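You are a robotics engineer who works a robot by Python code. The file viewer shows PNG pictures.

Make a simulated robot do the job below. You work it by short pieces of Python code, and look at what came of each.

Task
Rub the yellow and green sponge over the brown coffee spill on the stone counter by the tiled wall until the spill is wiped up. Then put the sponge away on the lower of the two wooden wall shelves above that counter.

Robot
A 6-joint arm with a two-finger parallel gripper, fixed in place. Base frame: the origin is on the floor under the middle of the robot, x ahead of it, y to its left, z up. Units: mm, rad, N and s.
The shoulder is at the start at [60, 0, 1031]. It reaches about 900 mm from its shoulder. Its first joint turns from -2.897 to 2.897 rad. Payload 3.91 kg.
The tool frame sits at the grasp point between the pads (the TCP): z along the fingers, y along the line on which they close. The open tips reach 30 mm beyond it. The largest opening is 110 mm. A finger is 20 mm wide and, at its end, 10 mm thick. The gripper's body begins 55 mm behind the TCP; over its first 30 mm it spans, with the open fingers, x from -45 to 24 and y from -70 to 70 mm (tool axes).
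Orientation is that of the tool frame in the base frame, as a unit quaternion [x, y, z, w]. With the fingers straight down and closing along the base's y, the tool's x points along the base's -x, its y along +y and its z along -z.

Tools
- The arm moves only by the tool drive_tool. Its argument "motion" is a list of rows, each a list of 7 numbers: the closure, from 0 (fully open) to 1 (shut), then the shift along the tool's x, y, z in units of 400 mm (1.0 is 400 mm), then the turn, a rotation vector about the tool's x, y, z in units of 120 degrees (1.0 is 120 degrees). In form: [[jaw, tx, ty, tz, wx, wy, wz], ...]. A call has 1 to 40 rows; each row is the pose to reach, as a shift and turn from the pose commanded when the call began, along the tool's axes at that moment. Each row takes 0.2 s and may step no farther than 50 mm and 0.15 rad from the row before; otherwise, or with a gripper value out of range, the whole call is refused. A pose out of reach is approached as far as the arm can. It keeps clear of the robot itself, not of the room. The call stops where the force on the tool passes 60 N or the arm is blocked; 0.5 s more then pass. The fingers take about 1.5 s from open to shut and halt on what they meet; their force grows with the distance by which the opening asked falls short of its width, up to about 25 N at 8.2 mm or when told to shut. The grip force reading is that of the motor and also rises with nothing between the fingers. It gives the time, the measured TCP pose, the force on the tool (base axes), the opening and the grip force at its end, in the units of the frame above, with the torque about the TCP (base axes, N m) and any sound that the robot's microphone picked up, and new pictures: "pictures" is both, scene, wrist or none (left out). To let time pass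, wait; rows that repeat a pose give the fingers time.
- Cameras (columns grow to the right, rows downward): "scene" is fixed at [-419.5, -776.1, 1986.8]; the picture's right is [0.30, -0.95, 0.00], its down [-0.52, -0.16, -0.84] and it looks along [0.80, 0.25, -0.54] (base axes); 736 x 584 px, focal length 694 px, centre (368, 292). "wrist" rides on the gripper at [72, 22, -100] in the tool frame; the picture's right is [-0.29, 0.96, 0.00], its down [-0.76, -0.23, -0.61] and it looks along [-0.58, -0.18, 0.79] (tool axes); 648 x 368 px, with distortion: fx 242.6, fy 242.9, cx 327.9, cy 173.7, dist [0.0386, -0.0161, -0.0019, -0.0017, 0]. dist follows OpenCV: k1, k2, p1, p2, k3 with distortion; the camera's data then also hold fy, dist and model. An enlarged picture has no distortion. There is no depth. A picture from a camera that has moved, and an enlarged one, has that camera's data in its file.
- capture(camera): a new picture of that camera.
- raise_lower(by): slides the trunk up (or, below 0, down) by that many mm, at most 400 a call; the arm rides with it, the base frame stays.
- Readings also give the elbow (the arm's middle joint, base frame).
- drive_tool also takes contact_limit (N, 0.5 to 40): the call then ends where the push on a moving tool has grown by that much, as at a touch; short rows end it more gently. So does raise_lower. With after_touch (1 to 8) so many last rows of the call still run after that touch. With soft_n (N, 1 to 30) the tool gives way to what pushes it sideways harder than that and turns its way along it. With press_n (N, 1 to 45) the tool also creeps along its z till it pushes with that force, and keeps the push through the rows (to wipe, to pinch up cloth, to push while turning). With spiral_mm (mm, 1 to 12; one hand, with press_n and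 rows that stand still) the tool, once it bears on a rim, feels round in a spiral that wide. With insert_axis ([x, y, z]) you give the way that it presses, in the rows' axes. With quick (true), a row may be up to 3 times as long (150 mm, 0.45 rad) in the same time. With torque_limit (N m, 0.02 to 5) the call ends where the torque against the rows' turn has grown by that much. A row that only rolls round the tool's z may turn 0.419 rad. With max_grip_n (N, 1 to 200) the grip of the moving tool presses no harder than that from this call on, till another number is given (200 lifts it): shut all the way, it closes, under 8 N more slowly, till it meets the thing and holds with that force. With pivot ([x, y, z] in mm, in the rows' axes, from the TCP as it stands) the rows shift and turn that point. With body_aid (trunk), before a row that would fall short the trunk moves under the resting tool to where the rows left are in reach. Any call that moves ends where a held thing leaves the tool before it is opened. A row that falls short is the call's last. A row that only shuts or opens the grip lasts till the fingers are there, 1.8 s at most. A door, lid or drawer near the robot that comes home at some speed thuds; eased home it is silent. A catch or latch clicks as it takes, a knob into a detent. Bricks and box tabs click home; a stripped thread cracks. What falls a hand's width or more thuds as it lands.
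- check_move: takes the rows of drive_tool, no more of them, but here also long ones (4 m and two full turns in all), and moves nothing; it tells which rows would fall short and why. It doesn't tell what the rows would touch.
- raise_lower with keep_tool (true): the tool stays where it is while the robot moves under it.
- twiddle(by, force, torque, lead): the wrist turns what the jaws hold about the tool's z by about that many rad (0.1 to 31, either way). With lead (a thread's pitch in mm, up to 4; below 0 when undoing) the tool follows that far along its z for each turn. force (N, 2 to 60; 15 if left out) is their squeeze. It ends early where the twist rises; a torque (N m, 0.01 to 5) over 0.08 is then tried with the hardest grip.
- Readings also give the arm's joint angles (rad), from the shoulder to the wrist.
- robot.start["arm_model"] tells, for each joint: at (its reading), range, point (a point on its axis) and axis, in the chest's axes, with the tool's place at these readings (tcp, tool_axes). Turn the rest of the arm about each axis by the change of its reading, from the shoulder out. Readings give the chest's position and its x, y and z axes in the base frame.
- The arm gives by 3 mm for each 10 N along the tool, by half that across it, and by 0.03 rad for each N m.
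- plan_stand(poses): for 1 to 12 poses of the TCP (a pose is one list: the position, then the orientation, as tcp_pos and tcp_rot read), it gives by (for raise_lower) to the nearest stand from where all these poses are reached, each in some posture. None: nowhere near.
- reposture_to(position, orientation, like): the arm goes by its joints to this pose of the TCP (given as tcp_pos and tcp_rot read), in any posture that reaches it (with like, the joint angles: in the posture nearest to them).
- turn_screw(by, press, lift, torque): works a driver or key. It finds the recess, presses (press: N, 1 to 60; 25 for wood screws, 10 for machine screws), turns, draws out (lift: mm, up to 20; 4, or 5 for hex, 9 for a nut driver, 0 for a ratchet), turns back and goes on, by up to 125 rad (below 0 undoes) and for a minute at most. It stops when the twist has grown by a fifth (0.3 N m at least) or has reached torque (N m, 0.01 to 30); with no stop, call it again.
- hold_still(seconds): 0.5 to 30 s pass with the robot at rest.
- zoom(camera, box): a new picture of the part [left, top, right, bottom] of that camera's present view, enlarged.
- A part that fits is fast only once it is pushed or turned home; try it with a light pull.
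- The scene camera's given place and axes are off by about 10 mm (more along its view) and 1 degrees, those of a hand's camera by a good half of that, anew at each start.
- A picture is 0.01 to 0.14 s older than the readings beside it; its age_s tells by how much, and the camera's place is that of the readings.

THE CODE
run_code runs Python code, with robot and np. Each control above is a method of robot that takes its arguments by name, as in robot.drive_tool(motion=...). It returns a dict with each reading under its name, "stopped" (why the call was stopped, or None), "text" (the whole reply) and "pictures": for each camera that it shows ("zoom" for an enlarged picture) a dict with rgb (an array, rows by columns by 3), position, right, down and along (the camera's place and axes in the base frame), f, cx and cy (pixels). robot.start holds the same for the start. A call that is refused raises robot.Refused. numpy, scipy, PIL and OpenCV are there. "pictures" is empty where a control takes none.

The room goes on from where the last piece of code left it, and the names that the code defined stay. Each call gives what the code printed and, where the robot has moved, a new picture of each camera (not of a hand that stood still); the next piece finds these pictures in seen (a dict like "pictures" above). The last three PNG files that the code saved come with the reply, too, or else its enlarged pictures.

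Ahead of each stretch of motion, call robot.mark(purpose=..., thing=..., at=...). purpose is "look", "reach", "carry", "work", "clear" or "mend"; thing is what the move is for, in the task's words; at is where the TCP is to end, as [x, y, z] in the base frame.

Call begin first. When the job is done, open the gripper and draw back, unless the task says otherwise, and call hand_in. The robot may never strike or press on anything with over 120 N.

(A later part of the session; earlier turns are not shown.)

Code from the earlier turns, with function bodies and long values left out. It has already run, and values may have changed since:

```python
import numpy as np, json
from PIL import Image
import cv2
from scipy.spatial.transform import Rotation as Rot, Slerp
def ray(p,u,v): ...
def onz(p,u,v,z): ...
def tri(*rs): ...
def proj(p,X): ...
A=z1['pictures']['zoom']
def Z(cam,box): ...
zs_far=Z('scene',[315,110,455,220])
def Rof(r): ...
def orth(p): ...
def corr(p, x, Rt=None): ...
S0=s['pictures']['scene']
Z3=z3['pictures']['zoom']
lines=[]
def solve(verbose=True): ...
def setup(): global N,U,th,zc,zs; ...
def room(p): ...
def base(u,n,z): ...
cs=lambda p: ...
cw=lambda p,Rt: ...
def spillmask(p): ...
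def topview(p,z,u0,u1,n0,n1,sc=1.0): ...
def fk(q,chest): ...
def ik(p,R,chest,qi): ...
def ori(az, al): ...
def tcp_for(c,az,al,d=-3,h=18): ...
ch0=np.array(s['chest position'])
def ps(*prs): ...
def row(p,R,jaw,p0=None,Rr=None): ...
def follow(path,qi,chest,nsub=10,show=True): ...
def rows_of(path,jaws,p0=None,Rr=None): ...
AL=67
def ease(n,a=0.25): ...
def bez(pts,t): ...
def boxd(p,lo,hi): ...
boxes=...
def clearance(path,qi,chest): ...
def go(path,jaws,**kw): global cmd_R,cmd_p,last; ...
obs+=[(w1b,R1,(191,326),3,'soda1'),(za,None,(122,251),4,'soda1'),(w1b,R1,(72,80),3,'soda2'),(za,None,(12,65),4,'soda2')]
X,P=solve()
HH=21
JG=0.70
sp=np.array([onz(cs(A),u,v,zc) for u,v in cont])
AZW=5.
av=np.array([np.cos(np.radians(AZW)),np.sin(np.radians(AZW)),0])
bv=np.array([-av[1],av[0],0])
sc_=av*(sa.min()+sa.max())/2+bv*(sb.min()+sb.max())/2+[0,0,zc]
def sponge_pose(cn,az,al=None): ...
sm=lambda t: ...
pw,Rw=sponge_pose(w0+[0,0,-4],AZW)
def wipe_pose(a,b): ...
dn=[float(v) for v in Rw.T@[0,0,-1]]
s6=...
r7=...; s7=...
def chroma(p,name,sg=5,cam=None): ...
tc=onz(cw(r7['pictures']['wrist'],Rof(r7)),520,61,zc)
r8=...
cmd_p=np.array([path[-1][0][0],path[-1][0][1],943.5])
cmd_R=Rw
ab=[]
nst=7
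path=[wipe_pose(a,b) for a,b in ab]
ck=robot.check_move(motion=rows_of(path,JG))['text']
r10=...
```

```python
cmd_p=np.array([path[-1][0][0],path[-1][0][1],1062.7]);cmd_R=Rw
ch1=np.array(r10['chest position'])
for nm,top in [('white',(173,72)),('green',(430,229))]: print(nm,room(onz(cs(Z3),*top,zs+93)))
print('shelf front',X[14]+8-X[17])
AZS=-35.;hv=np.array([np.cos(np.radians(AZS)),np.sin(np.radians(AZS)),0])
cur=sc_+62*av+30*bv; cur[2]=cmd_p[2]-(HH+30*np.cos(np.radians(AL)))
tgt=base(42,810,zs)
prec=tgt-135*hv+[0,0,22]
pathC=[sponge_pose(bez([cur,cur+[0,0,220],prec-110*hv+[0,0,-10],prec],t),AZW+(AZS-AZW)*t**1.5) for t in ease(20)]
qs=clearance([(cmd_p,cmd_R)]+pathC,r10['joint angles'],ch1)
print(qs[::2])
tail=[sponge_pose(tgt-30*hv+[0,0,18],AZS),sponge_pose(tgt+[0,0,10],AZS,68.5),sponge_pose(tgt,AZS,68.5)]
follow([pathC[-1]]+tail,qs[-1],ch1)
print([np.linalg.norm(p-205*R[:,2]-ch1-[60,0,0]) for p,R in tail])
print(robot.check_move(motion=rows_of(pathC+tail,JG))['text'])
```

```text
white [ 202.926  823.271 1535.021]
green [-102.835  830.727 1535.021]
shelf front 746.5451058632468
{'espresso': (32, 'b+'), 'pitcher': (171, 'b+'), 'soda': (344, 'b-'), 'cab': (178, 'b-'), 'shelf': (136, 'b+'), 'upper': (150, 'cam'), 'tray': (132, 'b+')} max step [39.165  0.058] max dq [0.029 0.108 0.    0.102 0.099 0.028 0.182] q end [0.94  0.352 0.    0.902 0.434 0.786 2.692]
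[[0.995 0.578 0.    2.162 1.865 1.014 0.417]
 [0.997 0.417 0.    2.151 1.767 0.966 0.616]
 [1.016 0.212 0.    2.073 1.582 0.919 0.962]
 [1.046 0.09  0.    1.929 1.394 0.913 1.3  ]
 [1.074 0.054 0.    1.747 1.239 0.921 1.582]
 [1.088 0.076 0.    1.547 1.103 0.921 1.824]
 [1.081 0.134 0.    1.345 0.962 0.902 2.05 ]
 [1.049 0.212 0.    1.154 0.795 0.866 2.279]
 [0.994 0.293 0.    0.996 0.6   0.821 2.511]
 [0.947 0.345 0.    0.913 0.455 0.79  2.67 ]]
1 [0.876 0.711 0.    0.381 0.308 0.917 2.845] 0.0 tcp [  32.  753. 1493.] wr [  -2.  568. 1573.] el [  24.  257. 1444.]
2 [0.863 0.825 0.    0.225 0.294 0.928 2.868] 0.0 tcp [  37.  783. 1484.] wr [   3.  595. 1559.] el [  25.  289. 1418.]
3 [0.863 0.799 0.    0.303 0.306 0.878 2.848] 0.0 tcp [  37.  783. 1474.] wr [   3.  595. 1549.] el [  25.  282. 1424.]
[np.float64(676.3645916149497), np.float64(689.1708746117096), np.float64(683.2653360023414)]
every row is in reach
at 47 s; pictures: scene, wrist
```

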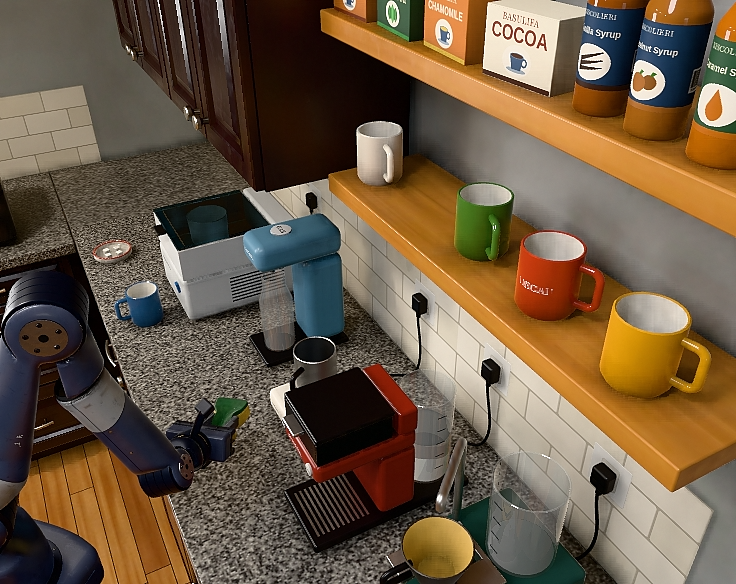

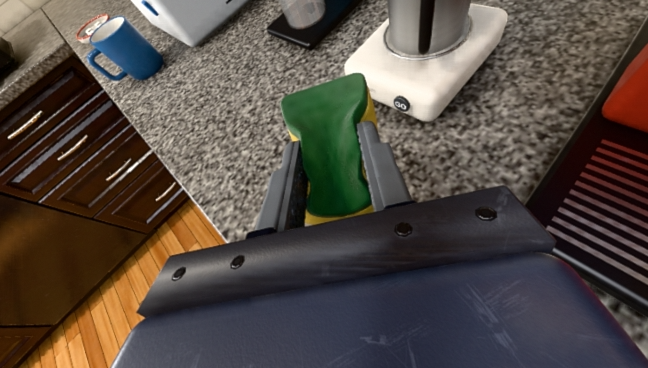

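```python
print(min(boxd(p+30*R[:,2],*boxes['espresso'])-60 for p,R in pathC),min(boxd(p+30*R[:,2],*boxes['shelf'])-55 for p,R in pathC))
robot.mark(purpose='carry',thing='yellow and green sponge, to the lower wooden wall shelf',at=[float(v) for v in tail[-1][0]])
r11=go(pathC,JG,pictures='both')
s11=Z('scene',[175,440,305,550]);chroma(s11,'c11.png')
s11b=Z('scene',[270,130,520,300]);Image.fromarray(s11b['rgb']).save('s11b.png')
W11=r11['pictures']['wrist'];R11=Rof(r11)
im=cv2.resize(W11['rgb'],None,fx=2,fy=2,interpolation=cv2.INTER_CUBIC)
nf=X[14]+8-X[17]
for n_ in (nf,X[14]+8):
    for q in proj(cw(W11,R11),[base(u,n_,zs) for u in range(-200,270,10)]): cv2.circle(im,(int(2*q[0]),int(2*q[1])),2,(0,255,255),-1)
Image.fromarray(im).save('w11.png')
```

```text
35.45479576612564 26.354467170092576
time: 51.6
tcp_pos: [467.6, -453.0, 1495.5]
tcp_rot: [0.796, -0.249, 0.526, 0.165]
contact_force: [0.2, 0.9, 0.1]
wrist_torque: [-0.05, 0.01, 0.0]
finger_gap: 35.6
gripper_force: 8.0
joint angles: [0.939, 0.353, 0.0, 0.904, 0.436, 0.785, 2.688]
elbow: [117.9, -78.9, 1501.1]
joints allow a turn about the tool's z of: [0.175, -5.585]
trunk travel left (down, up): [-590.0, 0.0]
chest position: [0.8, -0.0, 1148.9]
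chest axes: [[1.0, 0.0, -0.0003], [0.0, 1.0, 0.0003], [0.0003, -0.0003, 1.0]]
stopped None room [  13.586  650.903 1495.5  ] err [ 1.081 -0.201 -1.243] [0.    0.001 0.004]
scene [175, 440, 305, 550] 3681.7 1047.6 -785.7 (584, 736, 3)
c11.png inside [0.075 0.086 0.101 0.118] ring [0.072 0.086 0.103 0.119]
scene [270, 130, 520, 300] 2041.6 288.5 518.7 (584, 736, 3)
at 52 s; pictures: scene, wrist, c11.png, s11b.png, w11.png
```

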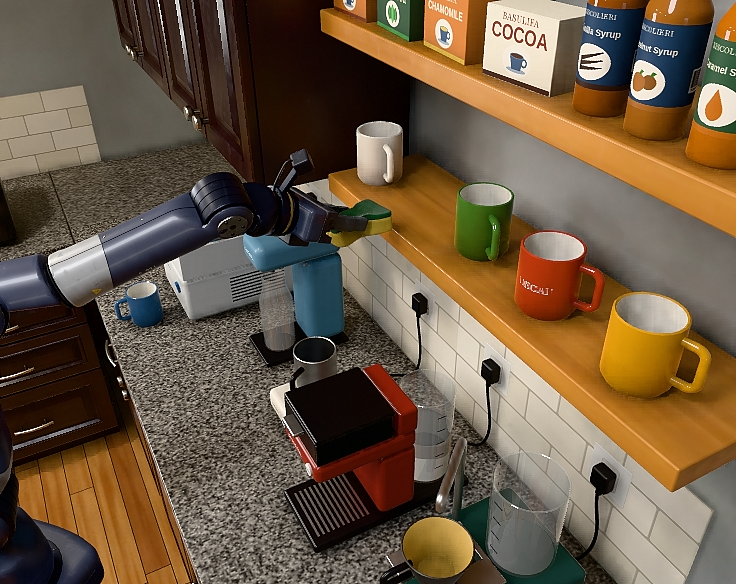

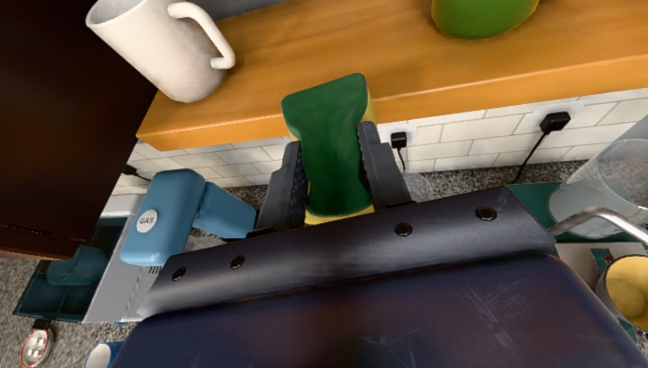

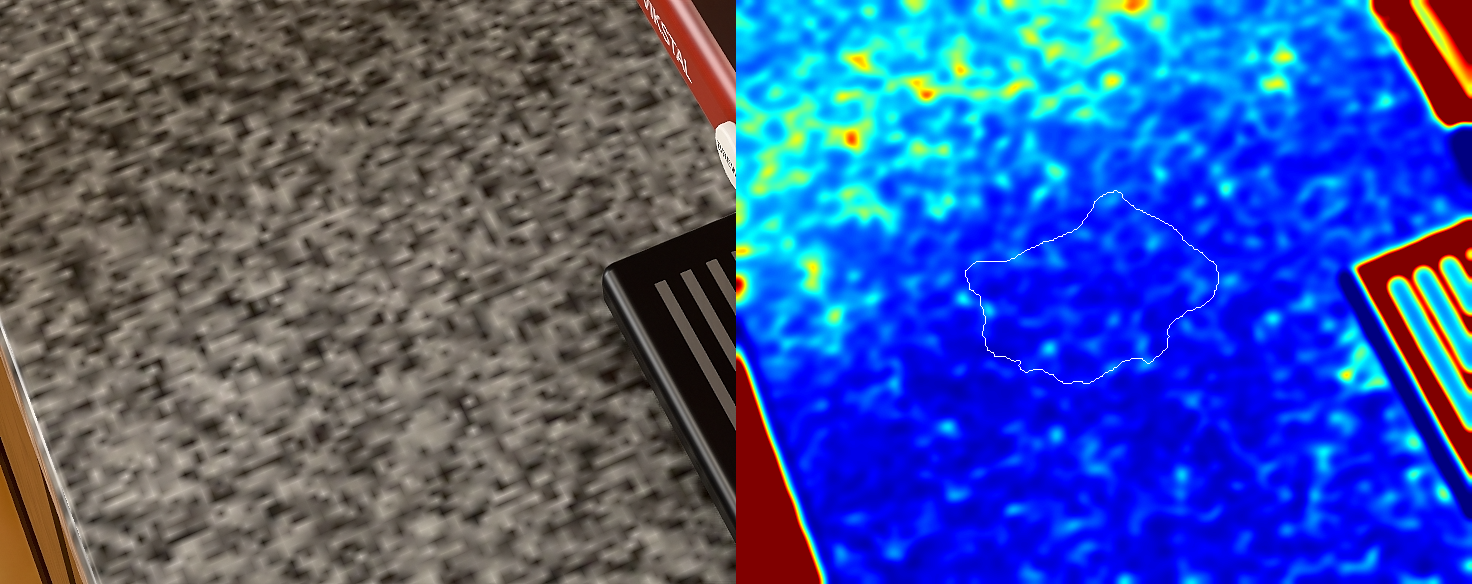

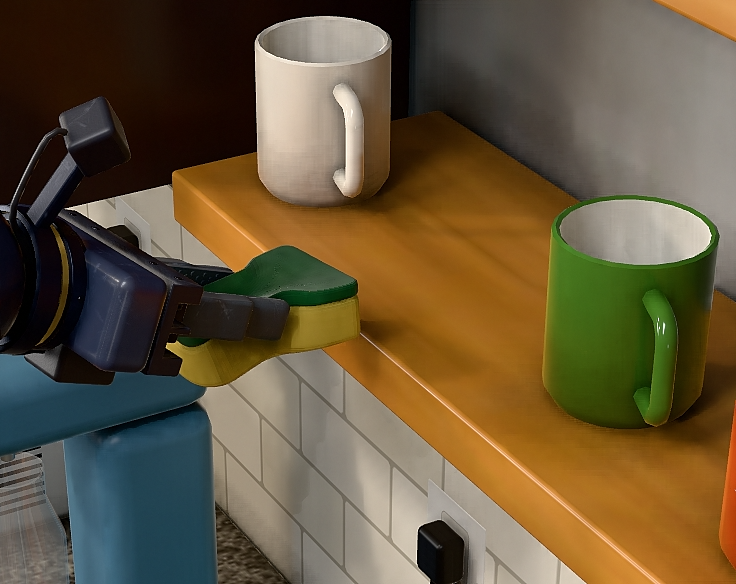

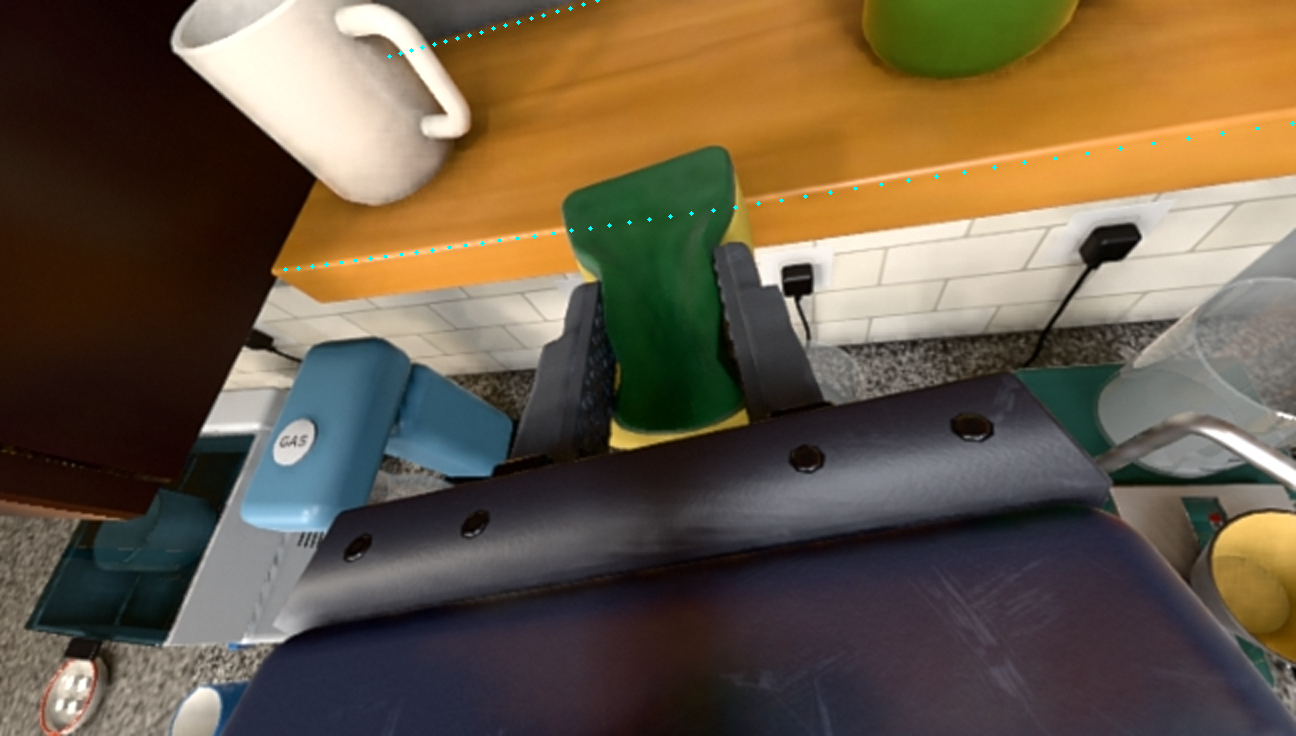

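```python
for uv in [(400,252),(540,232),(800,192),(1000,161),(1280,114)]: lines.append((W11,R11,(uv[0]/2,uv[1]/2),1,'shelf_front'))
for uv in [(330,301),(560,274),(780,245),(1100,201),(1290,175)]: lines.append((W11,R11,(uv[0]/2,uv[1]/2),1.5,'shelf_frontb'))
obs+=[(W11,R11,(135.5,135.5),1,'shc'),(zs_far,None,(70,339),3,'shc')]
X,P=solve(False);setup();nf=X[14]+8-X[17]
print('th',np.degrees(th),'zc',zc,'zs',zs,'front',nf,'upper',X[19])
t11=np.array(r11['tcp_pos'])
for uv,lat in [((205,386),28),((205,386),15),((357,338),31),((357,283),31),((181,376),28),((85,384),25)]:
    o,d=ray(cs(s11b),*uv); y=R11[:,1]; k=((t11+lat*y-o)@y)/(d@y); x=o+k*d
    print(uv,lat,'along',round((x-t11)@hv-27.6,1),'above shelf',round(x[2]-zs,1))
print('white handle',room(tri(ray(cw(W11,R11),234,60),ray(cs(s11b),354,188))[0]))
print('green',room(onz(cw(W11,R11),432,10,zs+10)),room(onz(cw(W11,R11),475,38,zs)))
```

```text
th 44.86669214224112 zc 913.5772040937336 zs 1442.8436365925904 front 748.261055525104 upper 1702.1987393533834
(205, 386) 28 along -49.5 above shelf 19.0
(205, 386) 15 along -40.5 above shelf 9.8
(357, 338) 31 along 48.7 above shelf 12.9
(357, 283) 31 along 48.8 above shelf 45.7
(181, 376) 28 along -63.9 above shelf 30.2
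(85, 384) 25 along -118.3 above shelf 44.8
white handle [ 133.723  807.943 1469.323]
green [ -65.699  839.665 1452.844] [ -97.057  801.648 1442.844]
at 52 s; pictures: none, as the robot has not moved
```

```python
tgt=base(38,812,zs)
p_in,R_in=sponge_pose(tgt+[0,0,17],AZS,70)
sl=Slerp([0,1],Rot.from_matrix([cmd_R,R_in]))
pathI=[(bez([cmd_p,p_in-25*hv+[0,0,6],p_in],t),sl(min(t,1)).as_matrix()) for t in ease(9,0.4)]
p_dn,R_dn=sponge_pose(tgt+[0,0,0],AZS,68)
sl=Slerp([0,1],Rot.from_matrix([R_in,R_dn]))
pathD=[(p_in*(1-t)+p_dn*t,sl(t).as_matrix()) for t in np.linspace(0,1,7)[1:]]
qs=clearance([(cmd_p,cmd_R)]+pathI+pathD,r11['joint angles'],ch1);print(qs[:,3])
ck=robot.check_move(motion=rows_of(pathI+pathD,JG))['text'];print(ck)
if ck.startswith('every'):
    robot.mark(purpose='carry',thing='yellow and green sponge, onto the lower wooden wall shelf',at=[float(v) for v in p_dn])
    r12=go(pathI,JG)
    if r12['stopped'] is None and np.linalg.norm(r12['contact_force'])<3:
        r13=go(pathD,JG,contact_limit=4,pictures='both')
        s13=Z('scene',[320,130,520,290])
```

```text
{'espresso': (245, 'fore'), 'pitcher': (393, 'b-'), 'soda': (362, 'b-'), 'cab': (156, 'b-'), 'shelf': (15, 'b+'), 'upper': (76, 'cam'), 'tray': (472, 'fore')} max step [25.965  0.008] max dq [0.015 0.084 0.    0.121 0.025 0.026 0.031] q end [0.865 0.822 0.    0.254 0.299 0.912 2.858]
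[0.876 0.802 0.693 0.572 0.456 0.348 0.265 0.22  0.208 0.216 0.224 0.232
 0.24  0.247 0.254]
every row is in reach
time: 54.3
tcp_pos: [577.0, -532.0, 1491.3]
tcp_rot: [0.781, -0.246, 0.547, 0.174]
contact_force: [-0.3, -0.7, -0.6]
wrist_torque: [-0.01, 0.01, -0.01]
finger_gap: 35.7
gripper_force: 7.9
joint angles: [0.864, 0.824, 0.0, 0.222, 0.3, 0.909, 2.862]
elbow: [220.3, -185.5, 1420.0]
joints allow a turn about the tool's z of: [0.0, -5.76]
trunk travel left (down, up): [-590.0, 0.0]
chest position: [1.1, -0.4, 1148.9]
chest axes: [[1.0, 0.0, -0.0006], [0.0, 1.0, 0.0006], [0.0006, -0.0006, 1.0]]
stopped None room [  33.644  784.105 1491.3  ] err [0.327 0.528 0.196] [-0.003  0.001 -0.001]
time: 55.7
tcp_pos: [576.0, -532.2, 1484.5]
tcp_rot: [0.784, -0.247, 0.544, 0.171]
contact_force: [1.6, -0.7, 3.9]
wrist_torque: [-0.01, -0.01, 0.01]
finger_gap: 36.1
gripper_force: 8.9
joint angles: [0.866, 0.815, 0.0, 0.248, 0.305, 0.902, 2.859]
elbow: [218.4, -185.0, 1418.9]
joints allow a turn about the tool's z of: [0.0, -5.76]
trunk travel left (down, up): [-590.0, 0.0]
chest position: [1.1, -0.3, 1148.9]
chest axes: [[1.0, 0.0, -0.0006], [0.0, 1.0, 0.0005], [0.0006, -0.0005, 1.0]]
stopped in row 5: the force on the tool changed by as much as was asked; the commanded pose now lies on the row's line, as far along as the tool got
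stopped stopped in row 5: the force on the tool changed by as much as was asked; the commanded pose now lies on the row's line, as far along as the tool got room [  32.794  783.542 1484.5  ] err [-0.981  0.543  9.418] [-0.015 -0.022  0.001]
scene [320, 130, 520, 290] 2531.2 178.2 591.3 (584, 736, 3)
at 56 s; pictures: scene, wrist, 152_zoom.png
```

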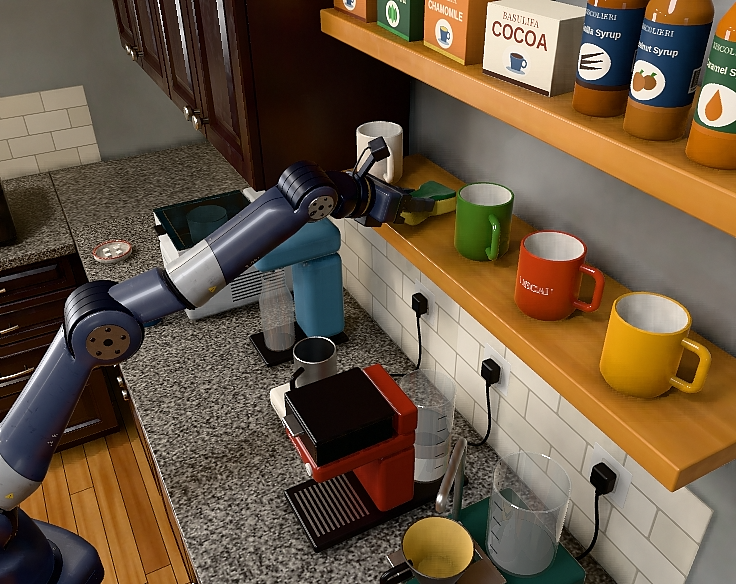

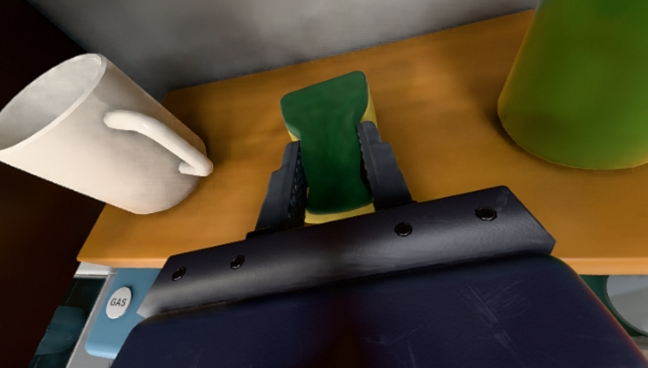

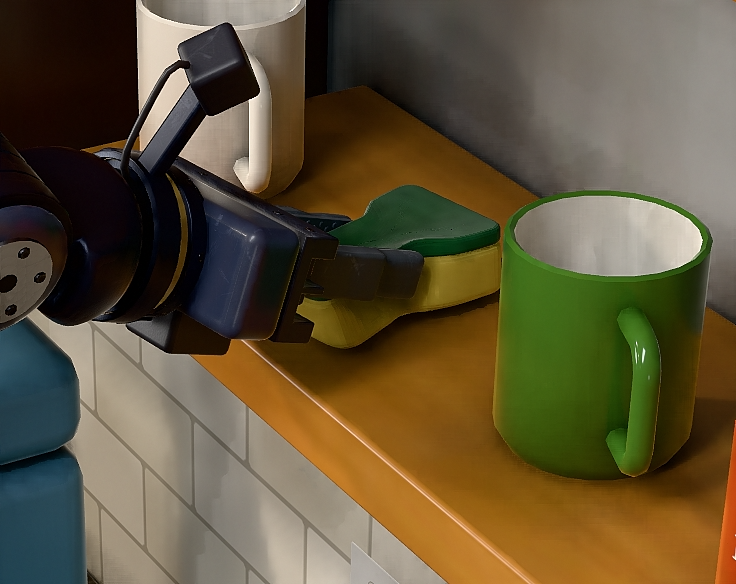

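```python
p_out=cmd_p-170*hv+[0,0,15]
robot.mark(purpose='clear',thing='yellow and green sponge',at=[float(v) for v in p_out])
JO=0.2
r14=go([(cmd_p,cmd_R)],JO,pictures='both')
s14=Z('scene',[320,130,520,290])
```

```text
time: 56.7
tcp_pos: [576.6, -532.5, 1483.6]
tcp_rot: [0.788, -0.249, 0.536, 0.17]
contact_force: [-0.2, 0.6, 0.4]
mean force: [0.28, -0.21, 0.86]
wrist_torque: [0.05, -0.01, 0.0]
finger_gap: 88.0
gripper_force: 0.1
joint angles: [0.866, 0.833, 0.0, 0.209, 0.293, 0.934, 2.869]
elbow: [221.5, -189.6, 1417.1]
joints allow a turn about the tool's z of: [0.0, -5.76]
trunk travel left (down, up): [-590.0, 0.0]
chest position: [1.1, -0.4, 1148.9]
chest axes: [[1.0, 0.0, -0.0007], [0.0, 1.0, 0.0006], [0.0007, -0.0006, 1.0]]
stopped None room [  33.008  784.177 1483.6  ] err [ 0.6 -0.3 -0.9] [ 0.009  0.016 -0.003]
scene [320, 130, 520, 290] 2531.2 178.2 591.3 (584, 736, 3)
at 57 s; pictures: scene, wrist, 155_zoom.png
```

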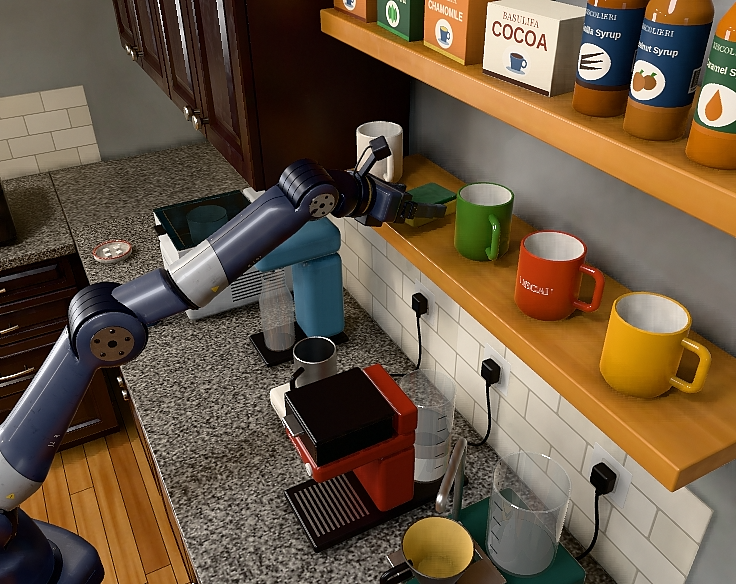

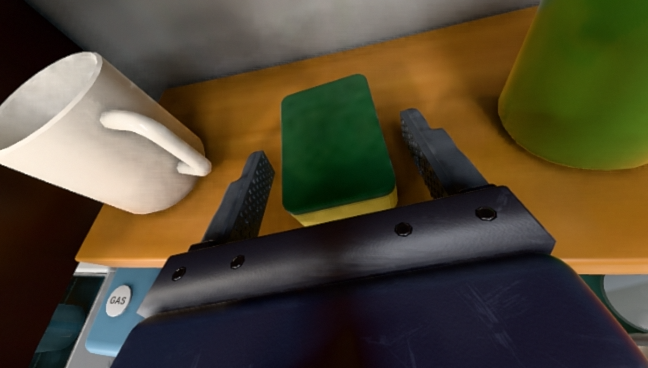

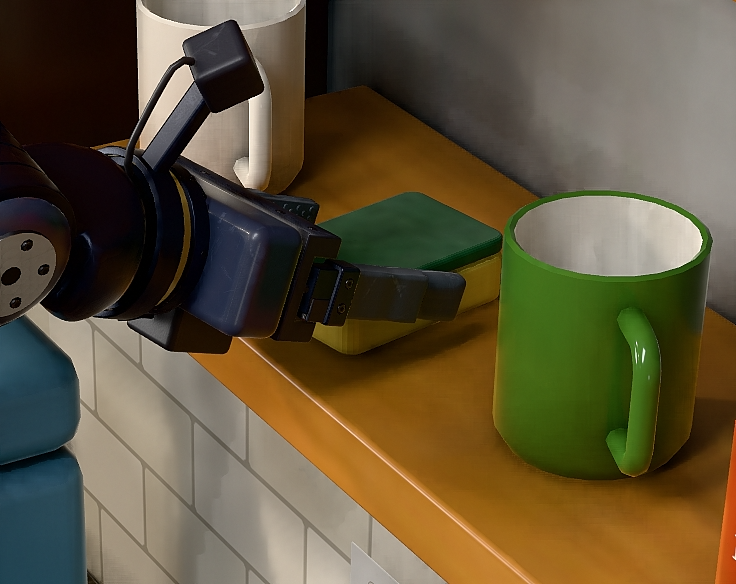

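```python
cmd_p=np.array(r14['tcp_pos'],float);cmd_R=Rof(r14)
p_out=cmd_p-180*hv+[0,0,20]
pathO=[(cmd_p*(1-t)+p_out*t,cmd_R) for t in ease(10,0.45)]
jw=list(np.interp(range(10),[0,4,9],[JO,JO,0]))
qs=clearance([(cmd_p,cmd_R)]+pathO,r14['joint angles'],ch1)
ck=robot.check_move(motion=rows_of(pathO,jw))['text'];print(ck)
if ck.startswith('every'):
    robot.mark(purpose='clear',thing='yellow and green sponge',at=[float(v) for v in p_out])
    r15=go(pathO,jw,pictures='both')
    s15=Z('scene',[310,100,610,340]);Image.fromarray(s15['rgb']).save('s15.png')
    s16=Z('scene',[150,340,330,540]);chroma(s16,'c16.png')
    d=np.abs(cv2.GaussianBlur(r15['pictures']['scene']['rgb'],(3,3),0).astype(int)-cv2.GaussianBlur(S0['rgb'],(3,3),0)).max(2)
    Image.fromarray(np.clip(d*3,0,255).astype(np.uint8)).save('diff.png')
```

```text
{'espresso': (251, 'fore'), 'pitcher': (401, 'b-'), 'soda': (367, 'b-'), 'cab': (157, 'b-'), 'shelf': (25, 'b+'), 'upper': (81, 'cam'), 'tray': (480, 'fore')} max step [26.796  0.   ] max dq [0.019 0.09  0.    0.135 0.032 0.044 0.037] q end [0.983 0.228 0.    1.049 0.509 0.761 2.615]
every row is in reach
time: 59.8
tcp_pos: [430.0, -429.6, 1504.2]
tcp_rot: [0.787, -0.249, 0.538, 0.171]
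contact_force: [0.4, 0.0, 0.4]
wrist_torque: [0.0, -0.02, 0.0]
finger_gap: 110.0
gripper_force: 0.0
joint angles: [0.983, 0.227, 0.0, 1.052, 0.513, 0.754, 2.611]
elbow: [89.7, -42.8, 1513.8]
joints allow a turn about the tool's z of: [0.349, -5.585]
trunk travel left (down, up): [-590.0, 0.0]
chest position: [0.6, -0.0, 1148.9]
chest axes: [[1.0, 0.0, -0.0002], [0.0, 1.0, 0.0002], [0.0002, -0.0002, 1.0]]
stopped None room [   1.697  607.827 1504.2  ] err [ 0.847 -0.344  0.6  ] [-0.003 -0.004 -0.001]
scene [310, 100, 610, 340] 1687.5 144.1 467.2 (584, 736, 3)
scene [150, 340, 330, 540] 2025.0 741.8 -140.2 (584, 736, 3)
c16.png inside [0.075 0.083 0.09  0.098] ring [0.074 0.088 0.106 0.119]
at 60 s; pictures: scene, wrist, s15.png, c16.png, diff.png
```

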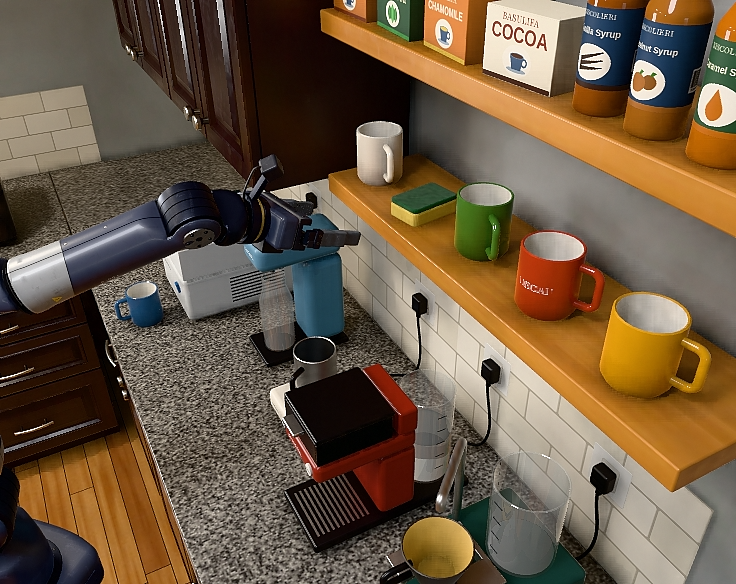

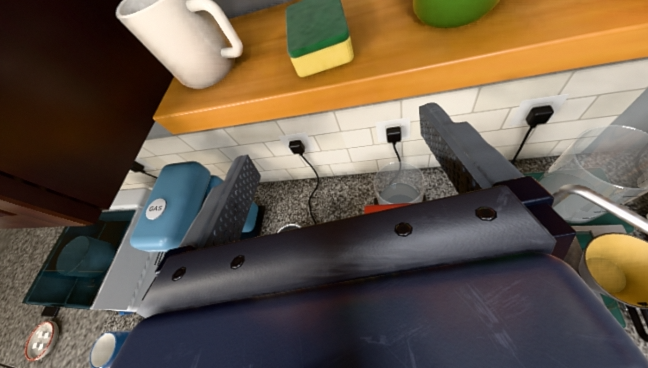

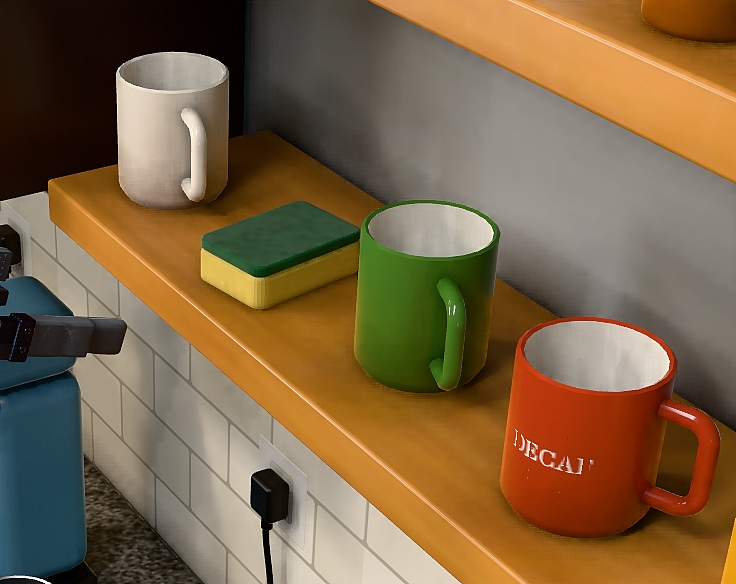

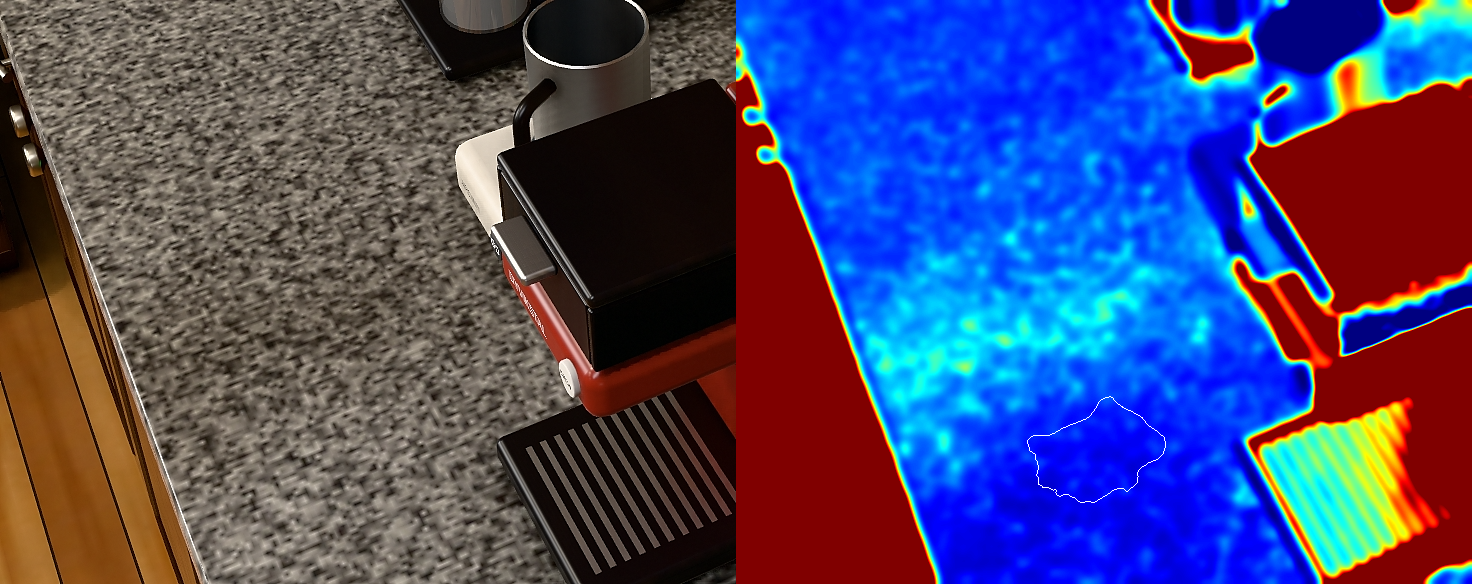

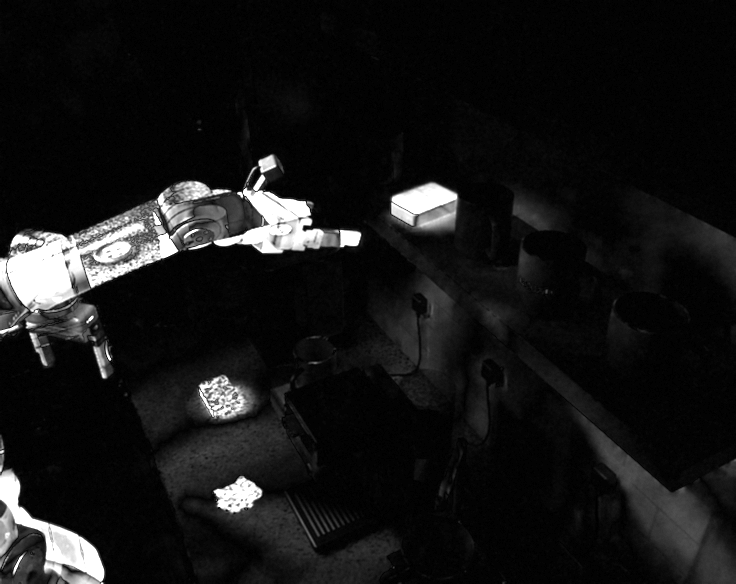

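Request:
hand_in()

```text
Handed in.
```

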